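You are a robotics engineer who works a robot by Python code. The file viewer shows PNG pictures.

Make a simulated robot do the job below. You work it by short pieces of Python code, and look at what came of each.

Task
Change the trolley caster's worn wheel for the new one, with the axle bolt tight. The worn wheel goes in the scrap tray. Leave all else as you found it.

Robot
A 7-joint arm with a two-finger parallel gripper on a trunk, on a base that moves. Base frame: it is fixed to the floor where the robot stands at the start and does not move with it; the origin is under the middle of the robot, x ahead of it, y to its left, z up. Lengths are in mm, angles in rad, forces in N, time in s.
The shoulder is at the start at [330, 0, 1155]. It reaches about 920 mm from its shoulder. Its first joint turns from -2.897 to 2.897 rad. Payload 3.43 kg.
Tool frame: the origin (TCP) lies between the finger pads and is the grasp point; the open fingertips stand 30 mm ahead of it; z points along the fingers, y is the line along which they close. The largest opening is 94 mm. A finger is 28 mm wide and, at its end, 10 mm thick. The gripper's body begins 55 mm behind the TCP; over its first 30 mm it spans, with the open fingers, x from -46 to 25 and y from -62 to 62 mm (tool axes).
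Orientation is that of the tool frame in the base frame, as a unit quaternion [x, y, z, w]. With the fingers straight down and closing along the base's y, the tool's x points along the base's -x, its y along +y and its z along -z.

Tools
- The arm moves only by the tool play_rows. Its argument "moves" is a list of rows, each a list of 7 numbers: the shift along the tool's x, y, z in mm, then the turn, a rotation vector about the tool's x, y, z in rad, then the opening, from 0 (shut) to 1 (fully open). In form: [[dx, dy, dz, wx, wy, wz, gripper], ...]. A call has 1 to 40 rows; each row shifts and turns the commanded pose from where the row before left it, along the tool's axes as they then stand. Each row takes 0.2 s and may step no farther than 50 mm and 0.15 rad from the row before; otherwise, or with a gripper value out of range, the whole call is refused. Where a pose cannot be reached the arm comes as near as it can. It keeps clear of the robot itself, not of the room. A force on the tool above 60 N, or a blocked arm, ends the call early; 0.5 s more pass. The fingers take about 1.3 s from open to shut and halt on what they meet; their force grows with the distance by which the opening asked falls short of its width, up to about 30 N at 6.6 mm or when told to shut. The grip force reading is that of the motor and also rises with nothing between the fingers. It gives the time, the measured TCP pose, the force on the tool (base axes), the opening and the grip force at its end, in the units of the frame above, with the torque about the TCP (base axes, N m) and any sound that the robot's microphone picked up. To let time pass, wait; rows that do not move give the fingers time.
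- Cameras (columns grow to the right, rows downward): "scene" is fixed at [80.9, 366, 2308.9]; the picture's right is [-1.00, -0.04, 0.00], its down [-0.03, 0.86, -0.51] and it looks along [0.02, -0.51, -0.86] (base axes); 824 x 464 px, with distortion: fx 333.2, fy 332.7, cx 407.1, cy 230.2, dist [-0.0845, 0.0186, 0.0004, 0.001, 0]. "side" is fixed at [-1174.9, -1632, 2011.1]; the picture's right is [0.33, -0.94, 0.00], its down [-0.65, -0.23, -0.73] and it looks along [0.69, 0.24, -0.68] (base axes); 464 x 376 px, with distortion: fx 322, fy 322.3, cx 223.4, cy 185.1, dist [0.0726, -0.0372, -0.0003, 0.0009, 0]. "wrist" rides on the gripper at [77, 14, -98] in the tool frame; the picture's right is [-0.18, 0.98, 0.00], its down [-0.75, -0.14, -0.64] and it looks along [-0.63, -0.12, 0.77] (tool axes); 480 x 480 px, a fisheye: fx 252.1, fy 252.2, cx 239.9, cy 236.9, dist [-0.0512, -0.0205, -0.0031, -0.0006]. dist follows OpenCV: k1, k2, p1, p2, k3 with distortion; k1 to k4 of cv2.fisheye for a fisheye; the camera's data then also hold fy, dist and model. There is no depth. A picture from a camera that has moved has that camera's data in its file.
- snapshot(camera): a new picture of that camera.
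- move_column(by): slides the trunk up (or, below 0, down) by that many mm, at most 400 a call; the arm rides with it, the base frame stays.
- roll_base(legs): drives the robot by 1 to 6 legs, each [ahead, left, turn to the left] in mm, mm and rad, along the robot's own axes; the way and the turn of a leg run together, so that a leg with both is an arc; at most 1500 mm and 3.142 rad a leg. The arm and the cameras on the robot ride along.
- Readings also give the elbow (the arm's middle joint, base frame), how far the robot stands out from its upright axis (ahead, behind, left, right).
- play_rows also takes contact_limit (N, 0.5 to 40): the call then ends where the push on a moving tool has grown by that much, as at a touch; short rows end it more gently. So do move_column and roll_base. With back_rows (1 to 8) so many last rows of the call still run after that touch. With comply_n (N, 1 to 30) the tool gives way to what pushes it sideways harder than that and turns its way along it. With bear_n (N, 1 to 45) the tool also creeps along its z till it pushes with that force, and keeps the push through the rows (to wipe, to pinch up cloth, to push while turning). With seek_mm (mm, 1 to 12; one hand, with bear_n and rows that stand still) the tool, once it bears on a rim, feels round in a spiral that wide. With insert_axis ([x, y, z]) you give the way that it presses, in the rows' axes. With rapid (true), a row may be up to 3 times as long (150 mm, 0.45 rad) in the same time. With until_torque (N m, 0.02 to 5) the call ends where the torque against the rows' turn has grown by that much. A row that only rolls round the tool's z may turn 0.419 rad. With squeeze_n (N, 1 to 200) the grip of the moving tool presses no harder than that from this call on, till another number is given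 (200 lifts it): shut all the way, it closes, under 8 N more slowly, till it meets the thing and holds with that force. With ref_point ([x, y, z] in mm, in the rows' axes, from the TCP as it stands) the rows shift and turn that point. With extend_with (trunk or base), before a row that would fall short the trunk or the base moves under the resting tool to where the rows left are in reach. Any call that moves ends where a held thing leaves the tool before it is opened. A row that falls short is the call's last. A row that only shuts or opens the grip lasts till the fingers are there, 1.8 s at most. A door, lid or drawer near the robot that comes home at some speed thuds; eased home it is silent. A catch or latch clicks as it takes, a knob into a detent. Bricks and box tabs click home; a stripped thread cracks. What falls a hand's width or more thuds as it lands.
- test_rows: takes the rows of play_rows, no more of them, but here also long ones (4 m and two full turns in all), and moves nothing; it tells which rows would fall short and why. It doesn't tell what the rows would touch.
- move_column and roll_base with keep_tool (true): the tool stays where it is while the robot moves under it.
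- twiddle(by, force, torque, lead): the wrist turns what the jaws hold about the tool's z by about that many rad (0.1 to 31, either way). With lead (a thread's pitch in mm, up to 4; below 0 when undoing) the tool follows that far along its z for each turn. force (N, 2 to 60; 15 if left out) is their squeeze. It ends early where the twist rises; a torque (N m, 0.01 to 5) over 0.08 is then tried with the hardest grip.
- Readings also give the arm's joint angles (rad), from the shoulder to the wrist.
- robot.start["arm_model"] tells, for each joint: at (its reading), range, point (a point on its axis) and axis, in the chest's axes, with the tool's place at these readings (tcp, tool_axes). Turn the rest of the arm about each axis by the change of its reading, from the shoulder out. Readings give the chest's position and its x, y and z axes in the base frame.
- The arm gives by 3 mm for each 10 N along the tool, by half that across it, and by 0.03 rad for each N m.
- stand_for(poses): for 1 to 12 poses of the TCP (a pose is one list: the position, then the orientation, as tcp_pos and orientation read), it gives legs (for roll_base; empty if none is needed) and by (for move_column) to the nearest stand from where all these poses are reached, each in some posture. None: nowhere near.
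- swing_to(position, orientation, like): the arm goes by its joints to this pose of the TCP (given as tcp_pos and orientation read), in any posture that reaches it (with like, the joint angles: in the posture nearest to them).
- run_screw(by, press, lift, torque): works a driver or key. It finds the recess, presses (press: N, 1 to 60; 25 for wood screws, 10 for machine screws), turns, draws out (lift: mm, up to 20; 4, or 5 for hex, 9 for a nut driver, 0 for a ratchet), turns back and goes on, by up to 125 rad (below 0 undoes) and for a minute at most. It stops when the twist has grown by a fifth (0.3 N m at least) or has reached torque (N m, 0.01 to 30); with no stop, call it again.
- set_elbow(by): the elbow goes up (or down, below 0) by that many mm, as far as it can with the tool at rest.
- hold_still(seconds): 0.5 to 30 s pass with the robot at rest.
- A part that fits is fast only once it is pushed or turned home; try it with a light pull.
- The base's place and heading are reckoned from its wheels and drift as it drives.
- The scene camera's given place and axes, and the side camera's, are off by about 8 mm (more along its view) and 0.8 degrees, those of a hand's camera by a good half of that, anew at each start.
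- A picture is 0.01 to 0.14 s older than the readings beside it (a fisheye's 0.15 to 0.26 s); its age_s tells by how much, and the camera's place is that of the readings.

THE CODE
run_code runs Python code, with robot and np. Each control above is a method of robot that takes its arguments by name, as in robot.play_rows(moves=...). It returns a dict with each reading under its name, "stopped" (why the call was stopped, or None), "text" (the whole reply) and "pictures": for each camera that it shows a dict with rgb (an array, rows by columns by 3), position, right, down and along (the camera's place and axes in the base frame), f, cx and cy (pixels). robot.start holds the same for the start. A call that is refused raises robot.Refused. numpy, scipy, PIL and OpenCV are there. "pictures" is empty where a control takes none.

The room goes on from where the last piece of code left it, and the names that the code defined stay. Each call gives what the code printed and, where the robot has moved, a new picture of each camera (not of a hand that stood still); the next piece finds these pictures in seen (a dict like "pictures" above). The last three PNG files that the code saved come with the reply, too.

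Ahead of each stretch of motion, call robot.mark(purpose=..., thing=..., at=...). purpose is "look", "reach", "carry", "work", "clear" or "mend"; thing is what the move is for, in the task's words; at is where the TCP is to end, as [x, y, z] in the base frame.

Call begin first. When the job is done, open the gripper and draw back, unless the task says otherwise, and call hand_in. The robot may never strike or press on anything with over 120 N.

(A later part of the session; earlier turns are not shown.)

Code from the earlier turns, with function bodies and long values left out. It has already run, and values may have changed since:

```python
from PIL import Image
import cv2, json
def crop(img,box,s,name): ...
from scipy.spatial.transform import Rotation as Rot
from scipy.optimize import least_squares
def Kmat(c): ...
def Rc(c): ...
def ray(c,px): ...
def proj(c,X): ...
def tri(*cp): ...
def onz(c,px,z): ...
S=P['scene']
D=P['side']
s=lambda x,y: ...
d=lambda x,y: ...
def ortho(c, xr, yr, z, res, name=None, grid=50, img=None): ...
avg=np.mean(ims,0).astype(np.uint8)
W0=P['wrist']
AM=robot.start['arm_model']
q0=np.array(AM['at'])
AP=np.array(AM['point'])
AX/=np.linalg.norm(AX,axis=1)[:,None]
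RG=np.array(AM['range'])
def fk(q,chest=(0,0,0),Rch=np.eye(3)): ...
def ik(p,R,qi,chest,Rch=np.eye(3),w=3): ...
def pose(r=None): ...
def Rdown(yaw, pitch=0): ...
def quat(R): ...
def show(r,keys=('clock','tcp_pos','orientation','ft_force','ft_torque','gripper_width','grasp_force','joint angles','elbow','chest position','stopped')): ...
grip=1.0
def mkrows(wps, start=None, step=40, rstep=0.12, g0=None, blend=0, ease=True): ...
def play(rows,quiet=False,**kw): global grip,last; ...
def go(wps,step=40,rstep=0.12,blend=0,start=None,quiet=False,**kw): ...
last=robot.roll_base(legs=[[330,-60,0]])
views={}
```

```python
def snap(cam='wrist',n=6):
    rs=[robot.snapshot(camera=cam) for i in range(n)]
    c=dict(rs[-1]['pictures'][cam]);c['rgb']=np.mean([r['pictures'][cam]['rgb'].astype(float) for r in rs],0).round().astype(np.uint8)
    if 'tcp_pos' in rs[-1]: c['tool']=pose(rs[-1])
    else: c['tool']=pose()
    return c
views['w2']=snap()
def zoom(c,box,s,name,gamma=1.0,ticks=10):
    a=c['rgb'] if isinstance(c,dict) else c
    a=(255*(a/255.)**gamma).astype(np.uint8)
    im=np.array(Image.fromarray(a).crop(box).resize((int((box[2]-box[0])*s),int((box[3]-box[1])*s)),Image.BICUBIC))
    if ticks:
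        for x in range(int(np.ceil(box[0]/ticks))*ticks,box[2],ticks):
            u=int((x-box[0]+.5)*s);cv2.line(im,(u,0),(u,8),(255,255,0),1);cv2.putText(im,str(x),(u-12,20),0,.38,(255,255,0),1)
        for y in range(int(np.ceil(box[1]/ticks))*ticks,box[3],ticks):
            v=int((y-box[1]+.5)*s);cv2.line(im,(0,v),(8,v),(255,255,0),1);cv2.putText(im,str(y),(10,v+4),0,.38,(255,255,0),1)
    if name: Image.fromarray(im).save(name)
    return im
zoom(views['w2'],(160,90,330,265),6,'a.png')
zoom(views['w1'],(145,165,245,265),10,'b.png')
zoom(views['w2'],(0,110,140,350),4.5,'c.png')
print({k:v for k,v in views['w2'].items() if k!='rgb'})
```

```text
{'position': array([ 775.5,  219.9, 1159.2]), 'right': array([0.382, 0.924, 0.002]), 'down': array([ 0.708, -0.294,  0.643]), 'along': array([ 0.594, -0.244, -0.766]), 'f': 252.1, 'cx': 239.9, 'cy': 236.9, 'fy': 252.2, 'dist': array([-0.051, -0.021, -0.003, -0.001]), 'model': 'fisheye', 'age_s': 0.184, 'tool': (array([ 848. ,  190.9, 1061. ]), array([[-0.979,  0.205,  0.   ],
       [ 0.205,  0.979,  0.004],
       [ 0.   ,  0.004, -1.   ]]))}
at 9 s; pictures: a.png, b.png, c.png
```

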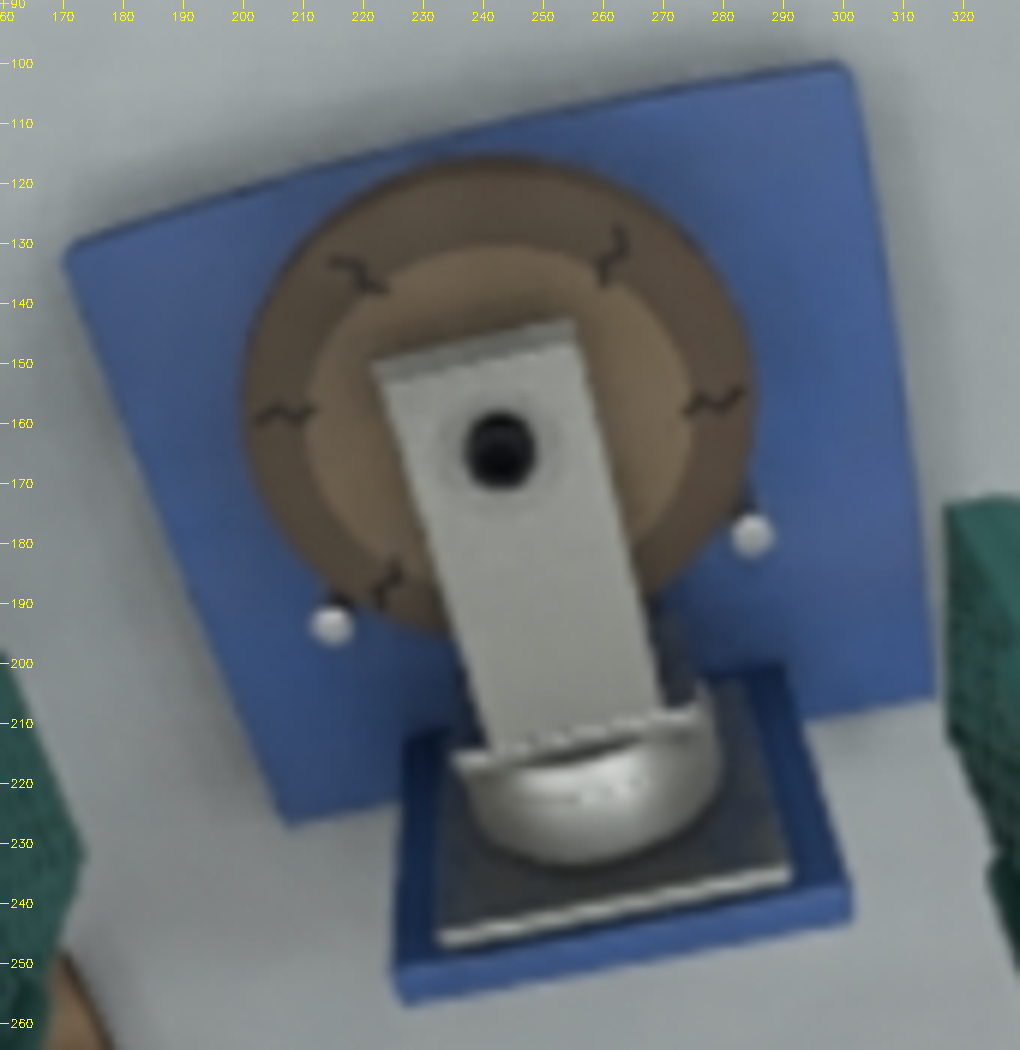

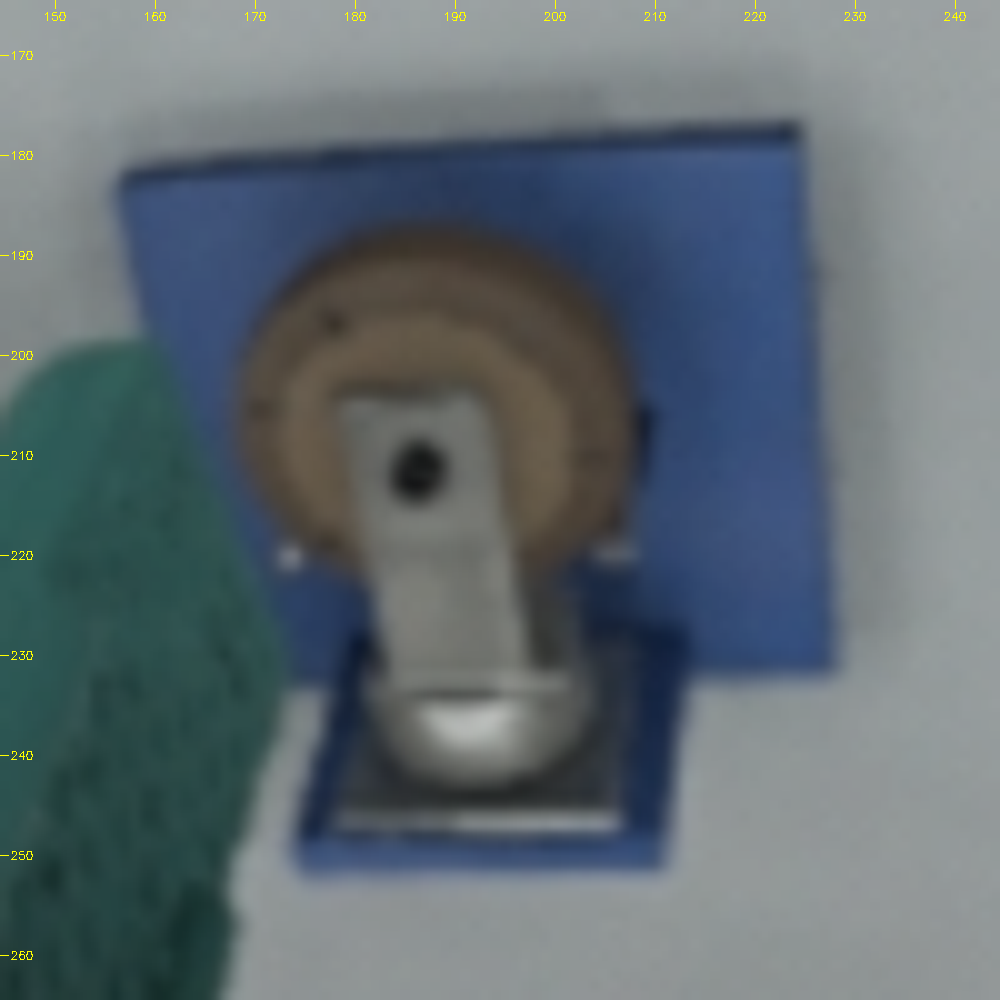

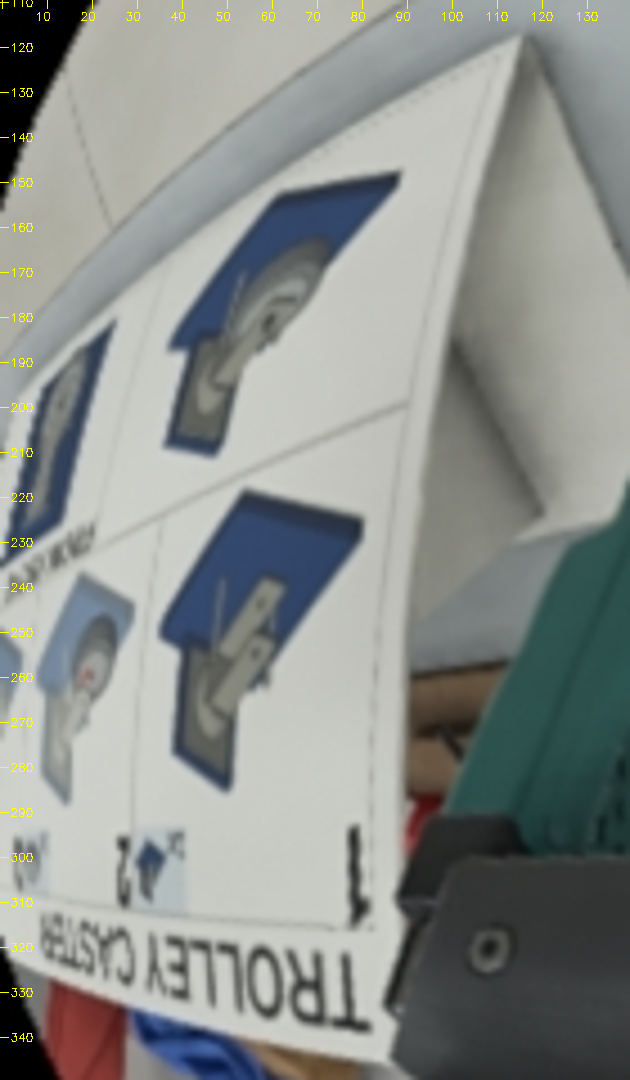

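```python
w1,w2=views['w1'],views['w2']
a=lambda x,y:(160+x/6-.5,90+y/6-.5)
b=lambda x,y:(145+x/10-.5,165+y/10-.5)
c_=lambda x,y:(175+x/12-.5,322+y/12-.5)
pts={'bolt':(a(501,456),b(418,474),c_(474,405)),'pinR':(a(333,626),b(290,558),c_(459,269)),'pinL':(a(753,536),b(612,553),c_(352,518)),
'legR':(a(384,383),b(340,400),c_(540,372)),'legL':(a(578,342),b(486,398),c_(503,470)),
'plateFR':(a(64,262),b(118,187),c_(785,228)),'plateFL':(a(850,68),b(803,143),c_(585,728)),'plateBL':(a(936,698),b(840,675),c_(163,612)),
'upR':(a(402,1006),b(303,878),c_(230,180)),'upL':(a(853,920),b(665,870),c_(96,462))}
for k,(p2,p1,ps) in pts.items():
    print(k,*tri((w2,p2),(w1,p1)),*tri((w2,p2),(S,ps)))
for z in (900,910,920):
    E=np.array([onz(w2,a(*p),z) for p in [(243,410),(760,390),(500,155),(300,245),(680,225),(290,545),(715,530),(400,625)]])
    f=least_squares(lambda x:np.hypot(E[:,0]-x[0],E[:,1]-x[1])-x[2],[876,162,45]);print(z,f.x,f.fun)
```

```text
bolt [876.45  180.899 911.086] [1.34, 1.34] [863.174 176.501 948.8  ] [10.93, 10.93]
pinR [910.017 130.016 885.411] [0.91, 0.91] [952.48  103.045 817.66 ] [8.7, 8.7]
pinL [910.822 218.495 906.317] [1.24, 1.24] [ 820.186  219.403 1075.568] [0.48, 0.48]
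legR [858.896 164.959 900.434] [1.61, 1.61] [856.004 159.851 922.145] [10.89, 10.89]
legL [862.998 200.943 905.066] [1.47, 1.47] [838.552 197.417 970.698] [9.51, 9.51]
plateFR [823.647  95.276 826.045] [0.85, 0.85] [828.514  86.389 827.054] [10.4, 10.4]
plateFL [845.861 275.602 835.615] [0.75, 0.75] [830.675 262.152 891.291] [5.37, 5.37]
plateBL [1009.311  250.841  839.28 ] [0.89, 0.89] [955.447 239.646 927.485] [8.53, 8.53]
upR [975.16  119.523 933.286] [0.14, 0.14] [1045.996   79.944  848.387] [3.98, 3.98]
upL [986.839 214.07  934.925] [0.03, 0.03] [991.509 203.115 938.413] [12.36, 12.36]
900 [873.547 183.254  48.547] [-1.309 -0.409  1.044 -0.178  0.086  0.127 -0.581  1.221]
910 [869.764 184.668  46.674] [-1.259 -0.393  1.003 -0.171  0.083  0.123 -0.558  1.173]
920 [865.982 186.082  44.801] [-1.208 -0.378  0.963 -0.165  0.079  0.118 -0.536  1.126]
at 9 s; pictures: none, as the robot has not moved
```

```python
robot.mark(purpose='reach',thing='hex key',at=[1110,-140,1040])
rows=mkrows([((1010,100,1085),Rdown(-50)),((1110,-140,1040),Rdown(-95))],blend=2)
print(robot.test_rows(moves=rows)['text'])
r=play(rows)
views['w3']=snap()
```

```text
every row is in reach
clock: 12.4
tcp_pos: [1110.2, -142.0, 1039.0]
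orientation: [0.74, 0.673, -0.004, 0.001]
ft_force: [-0.2, -0.7, -0.3]
ft_torque: [-0.03, 0.04, -0.03]
gripper_width: 93.9
grasp_force: 0.1
joint angles: [-0.705, 1.265, 1.655, 1.67, -1.264, -1.52, 0.686]
elbow: [949.3, 146.0, 1270.7]
joints allow a turn about the tool's z of: [2.269, -3.84]
trunk travel left (down, up): [-579.0, 31.0]
robot x, y, heading: [328.7, -59.6, 0.005]
stands out: [882.0, 450.0, 317.0, 312.0]
chest position: [660.7, -55.8, 1385.7]
chest axes: [[1.0, 0.0083, -0.0002], [-0.0083, 1.0, -0.0001], [0.0002, 0.0001, 1.0]]
at 12 s; pictures: scene, wrist, side
```

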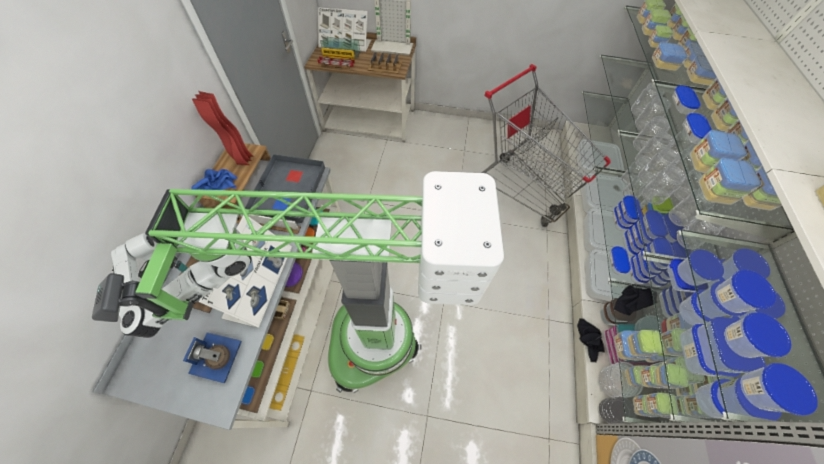

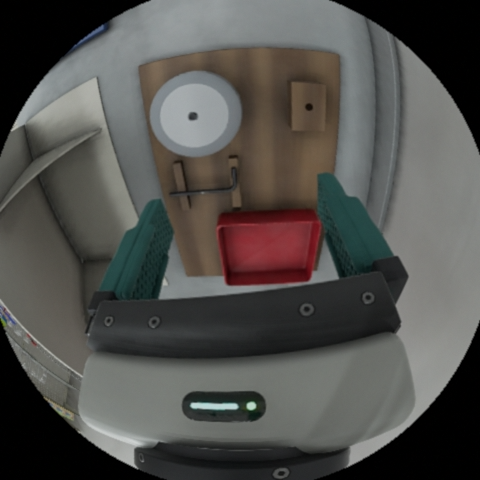

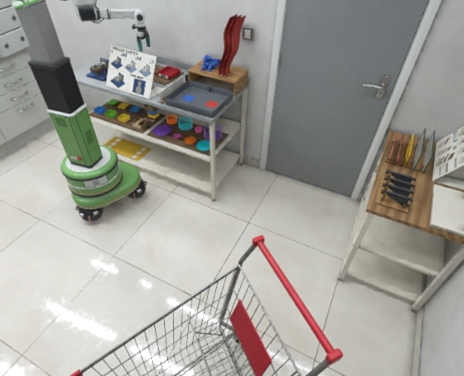

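```python
w3=views['w3']
zoom(w3,(130,35,350,295),4.3,'a.png')
zoom(w3,(160,145,260,220),11,'b.png',gamma=.7)
ortho(w3,(950,1260),(-430,0),860,0.4,'c.png',grid=20);
```

```text
at 12 s; pictures: a.png, b.png, c.png
```

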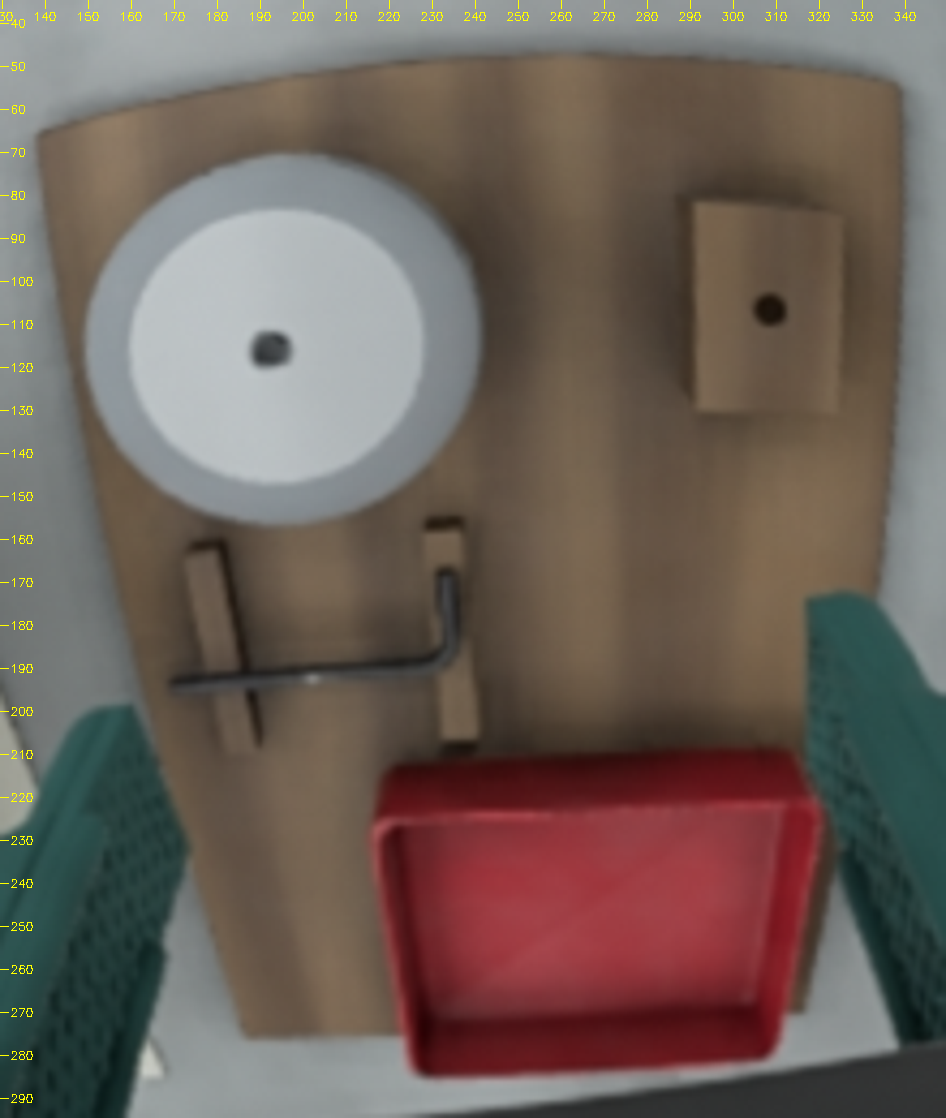

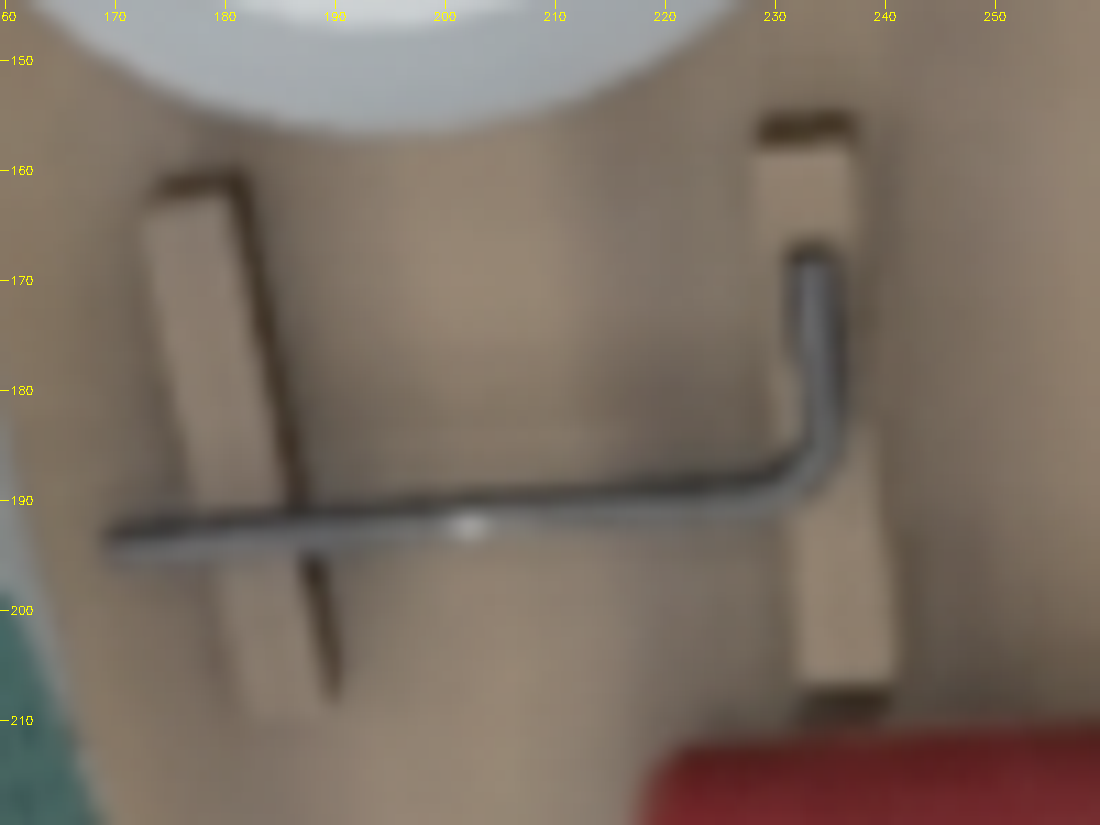

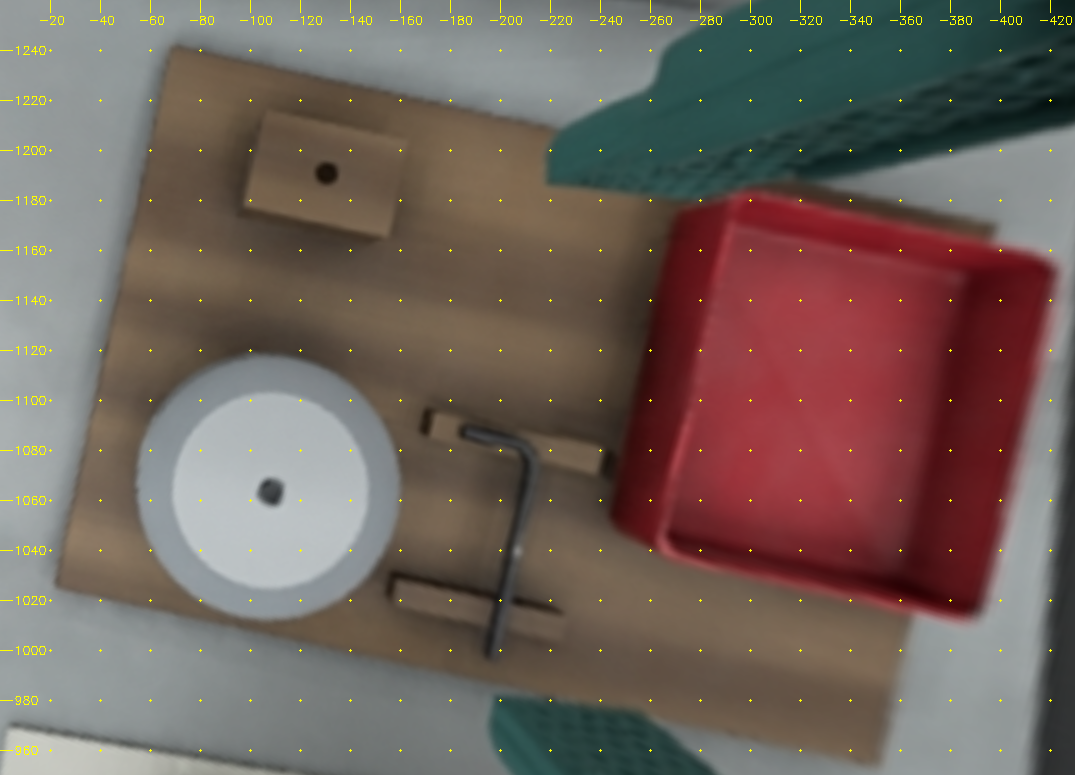

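```python
S=dict(S);S['rgb']=avg
W0=dict(W0);W0['tool']=pose(robot.start)
views['w0']=W0
w1['tool']=(np.array([654.9,348.1,1291.9]),Rot.from_quat([-0.004,1,0,0]).as_matrix())
# nominal hand-eye from the picture data
for k,v in views.items():
    p,R=v['tool'];print(k,R.T@(v['position']-p),Rot.from_matrix(R.T@Rc(v)).as_rotvec())
zoom(S,(160,228,240,312),12,'a.png',gamma=.8,ticks=5)
zoom(w3,(0,10,170,300),3.6,'b.png')
zoom(w2,(90,180,210,310),8,'c.png')
```

```text
w1 [ 77.088  14.317 -99.2  ] [-0.504 -0.61   1.678]
w2 [ 76.943  13.925 -98.114] [-0.505 -0.612  1.676]
w3 [ 76.907  13.034 -98.213] [-0.505 -0.608  1.676]
w0 [ 77.336  14.545 -96.755] [-0.504 -0.607  1.675]
at 12 s; pictures: a.png, b.png, c.png
```

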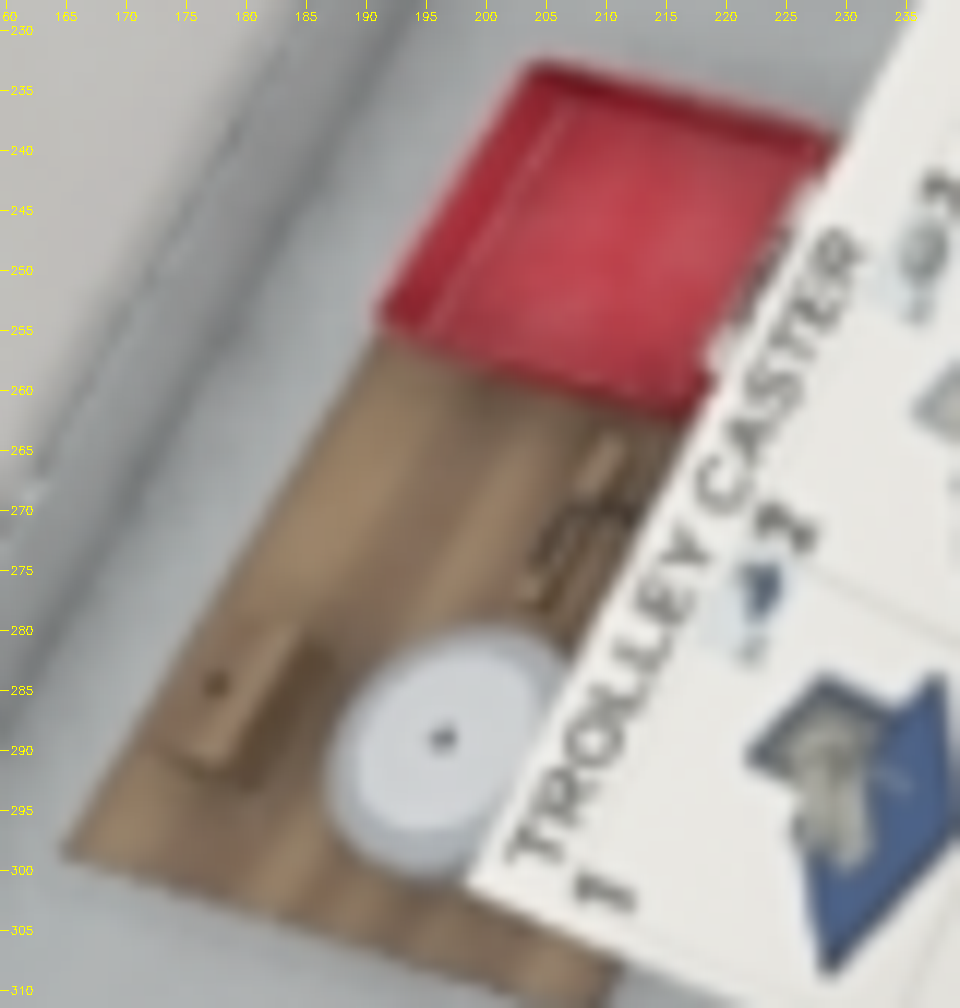

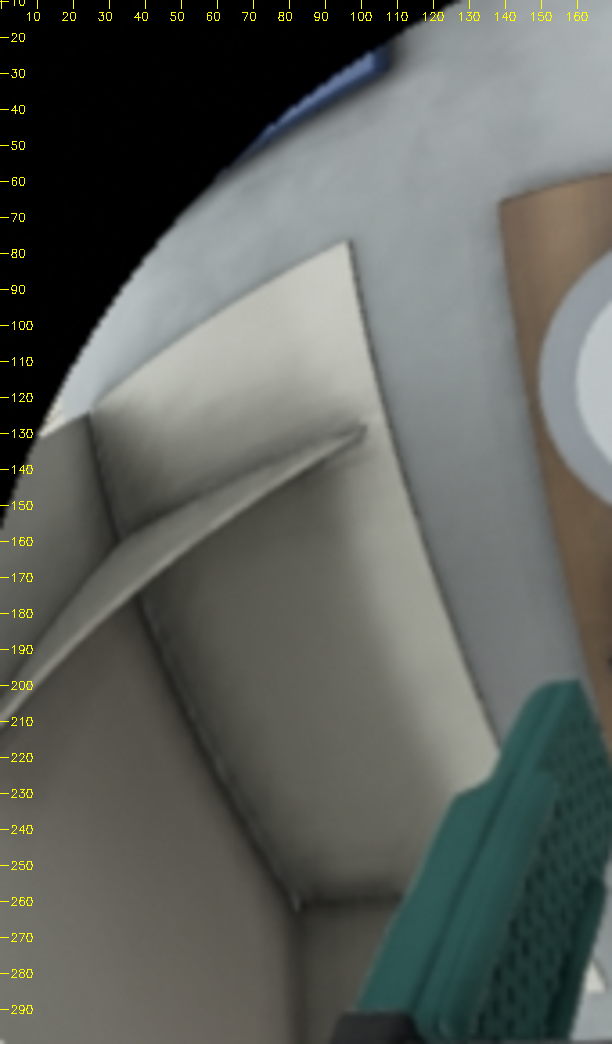

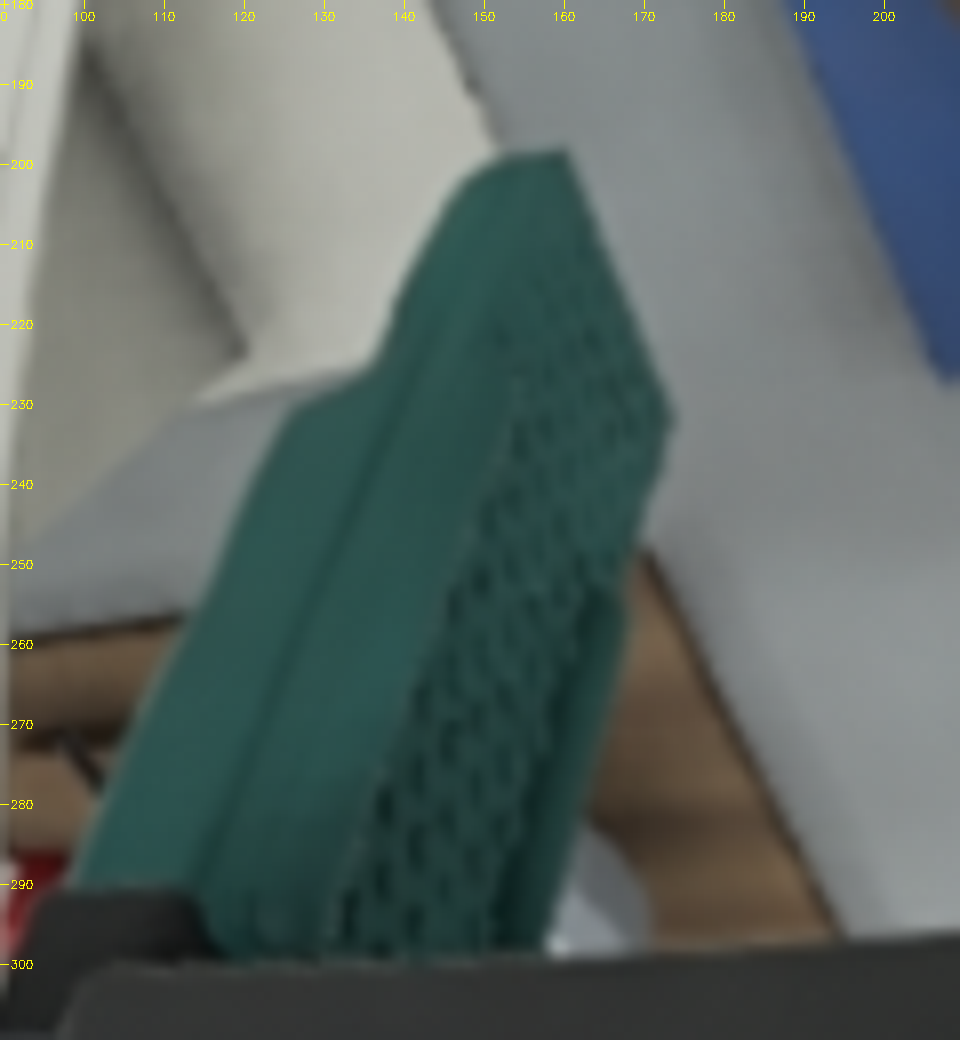

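```python
HE_t=np.array([77,14,-98.]);HE_R=Rot.from_rotvec([-0.5047,-0.6095,1.676]).as_matrix()
z3=lambda x,y:(130+x/4.3-.5,35+y/4.3-.5)
zk=lambda x,y:(160+x/11-.5,145+y/11-.5)
zs=lambda x,y:(160+x/12-.5,228+y/12-.5)
z2c=lambda x,y:(90+x/8-.5,180+y/8-.5)
z2k=lambda x,y:(0+x/4.5-.5,110+y/4.5-.5)
z3b=lambda x,y:(0+x/3.6-.5,10+y/3.6-.5)
sb=lambda x,y:(155+x/11-.5,225+y/11-.5)
OBS={}
for k,(p2,p1,ps) in pts.items(): OBS[k]={'w2':p2,'w1':p1,'S':ps}
OBS['bolt']['D']=d(213,275)
OBS['plateFL']['D']=d(160,328)
OBS.update({
'boardNL':{'w3':z3(37,133),'w2':z2c(645,550),'S':sb(603,966)},
'boardFL':{'w3':z3(902,85),'S':zs(58,853)},
'bore':{'w3':z3(271,349),'S':zs(443,738)},
'hole':{'w3':z3(770,309),'S':zs(217,685)},
'trayFL':{'w3':z3(818,803),'S':zs(375,308)},
'trayFR':{'w3':z3(775,1058),'S':zs(535,57),'D':d(722,290)},
'keytip':{'w3':zk(105,545),'w2':z2c(62,735)},
'keyshort':{'w3':zk(812,255),'S':zs(533,565)},
'restend':{'w3':zk(848,686),'S':zs(612,435)},
'cardBL':{'w2':z2k(523,35),'S':s(594,686),'D':d(277,395)},
'cardTL':{'S':zs(465,882),'D':d(308,150)},
'cardTR':{'S':s(523,122),'D':d(580,218)},
'cardBR':{'S':s(760,280),'D':d(540,472)},
'foot':{'w3':z3b(349,240),'S':s(410,640)},
'benchFL':{'w1':(289.5,143),'S':(230.5,429),'D':d(30,343)},
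})
def corr(c,x):
    c2=dict(c);R=Rc(c);R2=R@Rot.from_rotvec(x[3:6]).as_matrix()
    c2['position']=np.array(c['position'])+R@x[:3];c2['right'],c2['down'],c2['along']=R2.T;return c2
def basecam(v):
    # mean of the picture's own place and the tool reading
    p,R=v['tool'];c=dict(v);c['position']=(np.array(v['position'])+p+R@HE_t)/2;return c
CAL={'he':np.zeros(6),'S':np.zeros(6),'D':np.zeros(6),'v':{}}
def cam(k):
    if isinstance(k,dict): return corr(basecam(k),CAL['he'])
    if k=='S': return corr(S,CAL['S'])
    if k=='D': return corr(D,CAL['D'])
    return corr(corr(basecam(views[k]),CAL['he']),CAL['v'].get(k,np.zeros(6)))
PT={}
def bundle(extra=None,verbose=True):
    names=[k for k in OBS if len(OBS[k])>1];vs=sorted({v for k in names for v in OBS[k] if v not in('S','D')})
    X0=[PT.get(k,tri(*[(cam(v),p) for v,p in OBS[k].items()])[0]) for k in names]
    x0=np.r_[CAL['he'],CAL['S'],CAL['D'],np.concatenate([CAL['v'].get(v,np.zeros(6)) for v in vs]),np.concatenate(X0)]
    def un(x):
        CAL['he'],CAL['S'],CAL['D']=x[:6],x[6:12],x[12:18]
        for i,v in enumerate(vs): CAL['v'][v]=x[18+6*i:24+6*i]
        for i,k in enumerate(names): PT[k]=x[18+6*len(vs)+3*i:][:3]
    def f(x):
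        un(x);r=[x[:6]/[3,3,4,.006,.006,.006],x[6:12]/[8,8,12,.012,.012,.012],x[12:18]/[8,8,12,.012,.012,.012]]
        for v in vs: r.append(CAL['v'][v]/[.6,.6,.6,.002,.002,.002])
        for v in vs+['S','D']:
            ks=[k for k in names if v in OBS[k]];c=cam(v)
            r.append(((np.atleast_2d(proj(c,[PT[k] for k in ks]))-[OBS[k][v] for k in ks])/(.5 if v!='D' else .8)).ravel())
        if extra: r.append(extra())
        return np.concatenate(r)
    r=least_squares(f,x0,loss='soft_l1',f_scale=1.5,x_scale='jac');un(r.x)
    if verbose:
        print('he',CAL['he'][:3],CAL['he'][3:]*57.3,'cost',r.cost)
        for k in names: print(k,PT[k].round(1),{v:round(float(np.linalg.norm(proj(cam(v),PT[k])-p)),1) for v,p in OBS[k].items()})
bundle()
```

```text
he [ 0.246  0.285 -0.369] [-0.102  0.163 -0.131] cost 11.447033565099531
bolt [877.8 182.2 911.8] {'w2': 0.1, 'w1': 0.2, 'S': 0.0, 'D': 0.5}
pinR [908.2 133.4 892.1] {'w2': 0.2, 'w1': 0.2, 'S': 0.3}
pinL [913.7 219.6 904.4] {'w2': 0.1, 'w1': 0.2, 'S': 0.4}
legR [858.7 167.6 905.9] {'w2': 0.1, 'w1': 0.6, 'S': 0.6}
legL [864.4 202.2 905.7] {'w2': 0.2, 'w1': 0.3, 'S': 0.2}
plateFR [823.4  99.5 834.3] {'w2': 0.2, 'w1': 0.2, 'S': 0.4}
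plateFL [846.9 276.5 836.1] {'w2': 0.1, 'w1': 0.1, 'S': 0.2, 'D': 0.4}
plateBL [1013.3  252.   836.6] {'w2': 0.1, 'w1': 0.1, 'S': 0.4}
upR [985.6 115.4 922.9] {'w2': 0.2, 'w1': 0.6, 'S': 0.3}
upL [994.2 214.4 928.7] {'w2': 0.3, 'w1': 0.3, 'S': 0.5}
boardNL [1012.5  -17.   824.1] {'w3': 0.1, 'w2': 0.1, 'S': 0.3}
boardFL [1258.1  -69.1  825. ] {'w3': 0.2, 'S': 0.5}
bore [1070.8 -104.9  886.3] {'w3': 0.0, 'S': 0.0}
hole [1192.  -130.6  860. ] {'w3': 0.0, 'S': 0.2}
trayFL [1184.4 -294.8  861.2] {'w3': 0.1, 'S': 0.4}
trayFR [1158.3 -418.7  864.4] {'w3': 0.2, 'S': 0.4, 'D': 0.2}
keytip [ 991.4 -203.1  846.7] {'w3': 0.1, 'w2': 0.2}
keyshort [1086.8 -192.4  845.4] {'w3': 0.0, 'S': 0.2}
restend [1073.8 -252.2  843.8] {'w3': 0.0, 'S': 0.1}
cardBL [759.3  33.6 824.3] {'w2': 0.0, 'S': 0.1, 'D': 0.2}
cardTL [ 909.     8.8 1082.3] {'S': 0.1, 'D': 0.3}
cardTR [ 841.2 -402.5 1078.3] {'S': 0.1, 'D': 0.3}
cardBR [ 693.6 -382.5  824. ] {'S': 0.0, 'D': 0.2}
foot [947.    4.3 819.3] {'w3': 0.2, 'S': 0.5}
benchFL [786.4 446.9 808.3] {'w1': 0.4, 'S': 1.1, 'D': 0.5}
at 12 s; pictures: none, as the robot has not moved
```

```python
ez=np.array([0,0,1.])
def hd(a): return np.array([np.cos(np.radians(a)),np.sin(np.radians(a)),0])
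c3=cam('w3')
L=np.array([onz(c3,zk(*p),846) for p in [(110,546),(300,532),(500,518),(740,499)]]);Sh=np.array([onz(c3,zk(*p),846) for p in [(812,258),(818,340),(824,420)]])
print(L,Sh)
ua=np.degrees(np.arctan2(*(L[-1]-L[0])[1::-1]));u=hd(ua);v=hd(ua+90)
corner=L[0]+u*np.mean((Sh-L[0])@u);print(ua,corner,(L[0]-corner)@u,(Sh[0]-corner)@v)
for n,p in [('r1a',(140,205)),('r1b',(228,195)),('r1c',(315,715)),('r2a',(755,150)),('r2b',(853,147)),('r2c',(800,688))]:
    X=onz(c3,zk(*p),843)-corner;print(n,round(X@u,1),round(X@v,1))
PHI=np.radians(30)
def Rkey(u,v,phi=PHI):
    w=np.cross(u,v);z=-w*np.cos(phi)+v*np.sin(phi);return np.c_[u,np.cross(z,u),z]
Rk=Rkey(u,v);pk=corner-48*u-21*Rk[:,2]
ch=np.array([660.7,-55.8,1385.7]);q=np.array(last['joint angles'])
def chk(seq,q,ch=ch):
    for p,R in seq:
        q,e=ik(np.array(p,float),R,q,ch);pp=fk(q,ch)[2];print(np.round(p),q.round(2),round(e,1),'elbow',pp[3].round(),'wrist',pp[5].round())
    return q
B=PT['bolt'].copy()
def keyuse(al,h=0):
    uu=hd(al);R=Rkey(uu,-ez);return B+ez*(30+h)-48*uu-21*R[:,2],R
q1=chk([(pk-80*Rk[:,2],Rk),(pk,Rk),(pk+[30,20,150],Rk),((1020,80,1050),Rkey(u,(v-ez)/2**.5)),keyuse(-10,60),keyuse(-10),keyuse(20),keyuse(50),keyuse(80)],q)
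chk([keyuse(20),keyuse(-10),keyuse(-40)],q1)
# gripper rail corners in the tool frame
ct=corr(dict(w3,position=HE_t,right=HE_R[:,0],down=HE_R[:,1],along=HE_R[:,2]),CAL['he'])
for p in [(92,312),(385,271),(160,198.5),(173,232),(317,174),(317,213),(86,345),(401,328),(80,400),(414,390)]:
    o,dd=ray(ct,p);print(p,'z=-55',(o+dd*(-55-o[2])/dd[2]).round(1),'z=30',(o+dd*(30-o[2])/dd[2]).round(1),'x=25',(o+dd*(25-o[0])/dd[0]).round(1))
```

```text
[[ 991.506 -203.972  846.   ]
 [1015.759 -209.652  846.   ]
 [1040.379 -215.219  846.   ]
 [1069.266 -221.034  846.   ]] [[1086.784 -192.483  846.   ]
 [1084.423 -202.925  846.   ]
 [1082.072 -213.393  846.   ]]
-12.375394449026581 [1079.941 -223.376  846.   ] -90.53909695814426 31.64212794935402
r1a -78.4 44.6
r1b -67.5 44.6
r1c -69.4 -29.6
r2a -5.6 44.5
r2b 5.5 44.1
r2c -6.0 -29.9
[1022. -262.  933.] [-0.06  1.28  1.99  1.46 -1.17 -1.65  1.81] 0.1 elbow [1013.  -70. 1265.] wrist [1000. -363. 1111.]
[1031. -223.  864.] [-0.11  1.19  2.08  1.35 -1.08 -1.52  1.87] 0.0 elbow [1000.  -53. 1232.] wrist [1009. -323. 1042.]
[1061. -203. 1014.] [-0.24  1.45  1.95  1.63 -1.24 -1.69  1.9 ] 0.0 elbow [1025.   -2. 1327.] wrist [1039. -303. 1192.]
[1020   80 1050] [-1.43  1.33  1.79  1.82 -1.54 -1.38  2.97] 0.1 elbow [ 747.  294. 1289.] wrist [1031.  132. 1248.]
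[ 834.  208. 1012.] [-2.04  0.83  1.58  1.74 -1.81 -2.01  3.  ] 149.3 elbow [ 571.  204. 1134.] wrist [ 879.  303. 1198.]
[834. 208. 952.] [-2.05  0.77  1.62  1.69 -1.69 -2.01  3.  ] 179.2 elbow [ 575.  189. 1118.] wrist [ 886.  292. 1160.]
[826. 183. 952.] [-2.39  0.61  1.64  1.72 -1.57 -1.89  3.  ] 110.9 elbow [ 532.  116. 1081.] wrist [ 796.  307. 1131.]
[833. 157. 952.] [-2.81  0.67  2.    1.83 -1.57 -1.43  3.  ] 48.8 elbow [ 465.   48. 1086.] wrist [ 720.  258. 1092.]
[852. 138. 952.] [-2.86  0.98  2.45  1.97 -1.77 -0.54  3.  ] 3.2 elbow [ 387.   47. 1154.] wrist [ 679.  169. 1057.]
[826. 183. 952.] [-2.39  0.61  1.64  1.72 -1.57 -1.89  3.  ] 110.9 elbow [ 532.  116. 1081.] wrist [ 796.  307. 1131.]
[834. 208. 952.] [-2.05  0.77  1.62  1.69 -1.69 -2.01  3.  ] 179.2 elbow [ 575.  189. 1118.] wrist [ 886.  292. 1160.]
[853. 227. 952.] [-1.78  0.96  1.75  1.77 -1.77 -2.01  3.  ] 252.8 elbow [ 636.  245. 1167.] wrist [ 964.  212. 1181.]
(92, 312) z=-55 [ 13.4 -57.  -55. ] z=30 [-110.8 -196.3   30. ] x=25 [ 25.  -44.  -62.9]
(385, 271) z=-55 [ 19.9  48.5 -55. ] z=30 [-91.8 115.4  30. ] x=25 [ 25.   45.4 -58.9]
(160, 198.5) z=-55 [ 54.4  -6.9 -55. ] z=30 [ 10.1 -48.1  30. ] x=25 [ 25.  -34.3   1.4]
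(173, 232) z=-55 [ 45.2  -7.1 -55. ] z=30 [-16.8 -48.8  30. ] x=25 [ 25.  -20.7 -27.3]
(317, 174) z=-55 [ 54.2  25.4 -55. ] z=30 [ 9.6 47.3 30. ] x=25 [25.  39.7  0.6]
(317, 213) z=-55 [ 44.7  25.3 -55. ] z=30 [-18.4  46.9  30. ] x=25 [ 25.   32.  -28.5]
(86, 345) z=-55 [-21.5 -92.  -55. ] z=30 [-214.1 -299.8   30. ] x=25 [ 25.  -41.8 -75.5]
(401, 328) z=-55 [-29.6  74.  -55. ] z=30 [-238.1  190.7   30. ] x=25 [ 25.   43.4 -77.3]
(80, 400) z=-55 [-525.1 -605.9  -55. ] z=30 [-1702.3 -1818.7    30. ] x=25 [ 25.  -39.3 -94.7]
(414, 390) z=-55 [-529.7  346.1  -55. ] z=30 [-1716.2   994.9    30. ] x=25 [ 25.   42.7 -94.7]
at 12 s; pictures: none, as the robot has not moved
```

```python
RG0=RG.copy()
def scan(p,R,ch=ch,n=40,seed=0):
    rng=np.random.default_rng(seed);out=[]
    for i in range(n):
        qi=rng.uniform(RG[:,0],RG[:,1]);q,e=ik(p,R,qi,ch,w=.3)
        if e<1: out.append(q)
    return out
def swivel(p,R,ch=ch,qs=None):
    # all postures over the elbow's circle: print by elbow place
    out=scan(p,R,ch)
    rows=[(np.degrees(np.arctan2(*(fk(q,ch)[2][3]-ch)[1::-1])),q) for q in out]
    for a_,q in sorted(rows,key=lambda t:(np.sign(t[1][5]),np.sign(t[1][1]),t[0])):
        if q[1]>0: print('   ',q.round(2),fk(q,ch)[2][3].round())
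for al in (0,45,80,110):
    print('alpha',al);swivel(*keyuse(al))
```

```text
alpha 0
    [-0.55  1.37 -2.24  1.69  1.96 -1.75 -0.9 ] [ 951.  158. 1290.]
    [-1.78  1.39  2.51  1.36 -2.57 -1.32 -2.18] [ 607.  300. 1290.]
    [-1.89  1.26  2.29  1.32 -2.32 -1.46 -2.32] [ 578.  280. 1248.]
    [-1.9   1.24  2.27  1.32 -2.3  -1.47 -2.33] [ 576.  278. 1244.]
    [-2.08  0.75  1.6   1.27 -1.6  -2.01 -2.53] [ 570.  182. 1114.]
    [-0.45  1.17 -2.07  1.27 -1.55  2.01  1.88] [ 947.  119. 1223.]
    [-0.45  1.17 -2.07  1.27 -1.55  2.01  1.88] [ 947.  119. 1223.]
    [-0.45  1.17 -2.07  1.27 -1.55  2.01  1.88] [ 947.  119. 1223.]
    [-0.53  1.28 -2.25  1.27 -1.35  1.85  1.86] [ 947.  146. 1259.]
    [-0.66  1.42 -2.49  1.29 -1.11  1.66  1.8 ] [ 934.  183. 1302.]
    [-1.52  1.59  2.57  1.54  0.25  1.16  0.93] [ 701.  314. 1362.]
    [-1.73  1.47  2.31  1.61  0.59  1.25  0.67] [ 630.  310. 1323.]
    [-1.83  1.38  2.19  1.63  0.74  1.33  0.55] [ 598.  300. 1295.]
    [-2.14  0.75  1.6   1.7   1.37  2.01  0.18] [ 557.  176. 1113.]
alpha 45
    [-0.81  1.51 -2.57  2.08  1.59 -1.62 -0.99] [ 899.  226. 1333.]
    [-2.23  1.35  2.57  1.79 -2.7  -0.7  -2.42] [ 459.  237. 1275.]
    [-2.36  1.22  2.41  1.73 -2.38 -0.84 -2.66] [ 438.  200. 1231.]
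    [-2.78  0.64  1.96  1.67 -1.64 -1.54 -2.99] [ 477.   50. 1079.]
    [-0.56  1.25 -2.26  1.68 -1.9   2.01  1.7 ] [ 938.  152. 1248.]
    [-0.56  1.25 -2.26  1.68 -1.9   2.01  1.7 ] [ 938.  152. 1248.]
    [-0.6   1.29 -2.3   1.68 -1.85  1.96  1.72] [ 934.  163. 1259.]
    [-0.83  1.48 -2.57  1.67 -1.57  1.62  1.77] [ 892.  229. 1321.]
    [-1.87  1.59  2.57  1.85 -0.14  0.61  0.94] [ 571.  305. 1363.]
    [-1.87  1.59  2.57  1.85 -0.14  0.61  0.94] [ 571.  305. 1363.]
    [-1.87  1.59  2.57  1.85 -0.14  0.61  0.94] [ 571.  305. 1363.]
    [-1.87  1.59  2.57  1.85 -0.14  0.61  0.94] [ 571.  305. 1363.]
    [-1.93  1.57  2.51  1.88  0.01  0.59  0.82] [ 552.  299. 1355.]
    [-2.01  1.53  2.44  1.93  0.22  0.58  0.64] [ 525.  288. 1342.]
    [-2.1   1.48  2.38  1.97  0.45  0.59  0.45] [ 498.  274. 1324.]
    [-2.37  1.26  2.21  2.05  0.99  0.8   0.02] [ 434.  208. 1250.]
alpha 80
    [ 2.83  0.61  2.43  1.96 -1.42 -1.15  3.  ] [ 472.  -90. 1066.]
    [-2.23  1.44  2.57  2.32  0.9  -0.22 -0.14] [ 454.  243. 1305.]
    [ 2.86  0.68  2.54  2.35  1.93  1.1  -0.56] [ 455.  -93. 1077.]
    [ 2.78  0.64  2.57  2.35  1.94  1.17 -0.53] [ 470. -106. 1069.]
    [ 2.78  0.64  2.57  2.35  1.94  1.17 -0.53] [ 470. -106. 1069.]
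    [-0.77  1.4  -2.57  1.99 -2.15  1.85  1.71] [ 906.  208. 1291.]
    [-0.77  1.4  -2.57  1.99 -2.15  1.85  1.71] [ 906.  208. 1291.]
    [-0.77  1.4  -2.57  1.99 -2.15  1.85  1.71] [ 906.  208. 1291.]
    [-2.2   1.41  2.57  2.   -0.89  0.23  1.62] [ 463.  247. 1296.]
    [-2.2   1.41  2.57  2.   -0.89  0.23  1.62] [ 463.  247. 1296.]
    [-2.28  1.38  2.48  2.07 -0.51  0.12  1.26] [ 446.  232. 1287.]
    [-2.29  1.38  2.46  2.09 -0.39  0.09  1.14] [ 442.  229. 1286.]
    [-2.72  1.13  2.57  2.34  2.1   0.31 -0.99] [ 374.   93. 1199.]
    [-2.86  1.03  2.51  2.35  1.97  0.5  -0.82] [ 376.   49. 1170.]
alpha 110
    [-2.31  1.21  2.57  2.41  0.53 -0.78  0.16] [ 450.  207. 1227.]
    [-2.66  1.06  2.49  2.34  0.15 -0.51  0.73] [ 398.  108. 1179.]
    [-2.67  1.06  2.49  2.34  0.13 -0.51  0.75] [ 397.  105. 1177.]
    [-2.8   0.99  2.48  2.29 -0.1  -0.43  1.06] [ 390.   64. 1159.]
    [-2.86  0.97  2.49  2.27 -0.22 -0.41  1.22] [ 389.   46. 1151.]
    [-2.86  0.97  2.49  2.27 -0.22 -0.41  1.22] [ 389.   46. 1151.]
    [-2.86  0.97  2.49  2.27 -0.22 -0.41  1.22] [ 389.   46. 1151.]
    [ 0.78  0.87 -2.57  2.43  2.52  1.67 -0.02] [ 863. -228. 1124.]
at 12 s; pictures: none, as the robot has not moved
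```

```python
def Rside(beta,pitch,sgn):
    # fingers along heading beta, pitched down; sgn=+1: camera on the left, y up
    z=hd(beta)*np.cos(np.radians(pitch))-ez*np.sin(np.radians(pitch));x=sgn*hd(beta+90);return np.c_[x,np.cross(z,x),z]
def swv(p,R,ch=ch):
    out=[q for q in scan(p,R,ch,n=50) if q[1]>0 and q[2]>0]
    seenq=[]
    for q in sorted(out,key=lambda q:(np.sign(q[5]),q[0])):
        if all(np.abs(q-x).max()>.25 for x in seenq): seenq.append(q);print('   ',q.round(2),fk(q,ch)[2][3].round())
for be in (-7,-35):
    R=Rside(be,0,1);print('fork',be);swv(np.array([877,182,885])-52*R[:,2],R)
R=Rside(-105,12,1);print('new');swv(np.array([1071,-105,874])-52*R[:,2],R)
R=Rside(-100,45,1);print('tray');swv(np.array([1100,-345,870])-52*R[:,2],R)
```

```text
fork -7
    [-2.86  0.77  2.56  1.42 -2.82 -0.97 -2.16] [ 440.   29. 1097.]
    [ 2.27  0.24  2.57  1.27 -1.69 -1.62 -2.64] [ 607.  -88. 1018.]
    [-2.49  0.99  2.42  1.47 -0.09  0.91  1.04] [ 441.  143. 1160.]
    [-2.29  1.08  2.57  1.39 -0.45  1.01  1.28] [ 472.  193. 1183.]
    [2.24 0.29 2.57 1.71 1.42 1.6  0.11] [ 598. -102. 1021.]
    [2.74 0.43 2.31 1.7  1.22 1.36 0.17] [ 530.  -81. 1038.]
fork -35
    [-2.47  0.62  2.03  0.99 -2.36 -1.54 -2.42] [ 524.   96. 1074.]
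    [-2.26  0.19  0.88  0.93 -1.47 -2.01 -2.56] [ 625.   34. 1026.]
    [-2.49  0.16  1.11  1.39  1.48  2.01  0.12] [ 621.   17. 1022.]
    [-2.48  0.69  1.86  1.32  0.82  1.47  0.38] [ 503.  111. 1092.]
    [-2.13  1.02  2.26  1.18  0.13  1.3   0.81] [ 524.  216. 1170.]
    [-1.99  1.09  2.43  1.12 -0.14  1.33  0.98] [ 555.  244. 1191.]
new
    [-0.8   0.91  2.2   0.6  -2.86 -1.57 -2.24] [ 877.  122. 1140.]
    [-0.79  0.75  1.64  0.49 -2.31 -1.7  -2.35] [ 864.   97. 1114.]
    [-0.74  0.66  1.17  0.44 -1.9  -1.8  -2.38] [ 862.   80. 1103.]
    [-0.49  0.55  0.1   0.46 -1.03 -2.01 -2.37] [ 862.   47. 1089.]
    [-0.89  0.73  1.33  0.94  1.08  1.68  0.35] [ 849.  118. 1115.]
    [-0.78  1.    1.9   0.81  0.46  1.5   0.61] [ 902.  135. 1175.]
    [-0.58  0.48  0.43  0.97  1.68  2.01  0.27] [ 839.   42. 1073.]
    [-0.51  1.14  2.57  0.59 -0.34  1.58  0.91] [ 955.   84. 1204.]
tray
    [-0.59  0.81  1.63  1.18 -1.68 -0.96  2.96] [ 904.   61. 1129.]
    [-0.49  0.51  1.06  1.2  -1.23 -1.3   3.  ] [ 851.    8. 1072.]
    [-0.46  1.21  2.25  1.28 -2.55 -0.51 -3.  ] [ 977.   68. 1231.]
    [-0.41  1.29  2.38  1.34 -2.86 -0.43 -2.8 ] [ 991.   59. 1257.]
    [-0.32  1.41  2.54  1.46  2.86 -0.34 -2.38] [1010.   38. 1294.]
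    [-0.62  0.95  1.81  1.62  1.63  0.82 -0.69] [ 923.   85. 1162.]
    [-0.52  1.17  2.01  1.62  1.39  0.56 -0.66] [ 967.   82. 1225.]
    [-0.29  1.44  2.28  1.51  0.5   0.33 -0.09] [1019.   19. 1314.]
    [-0.09  0.31  0.53  1.58  2.24  1.56 -0.39] [ 805.  -62. 1042.]
    [ 0.31  0.29  0.01  1.56  2.36  1.66 -0.3 ] [ 796. -100. 1041.]
at 12 s; pictures: none, as the robot has not moved
```

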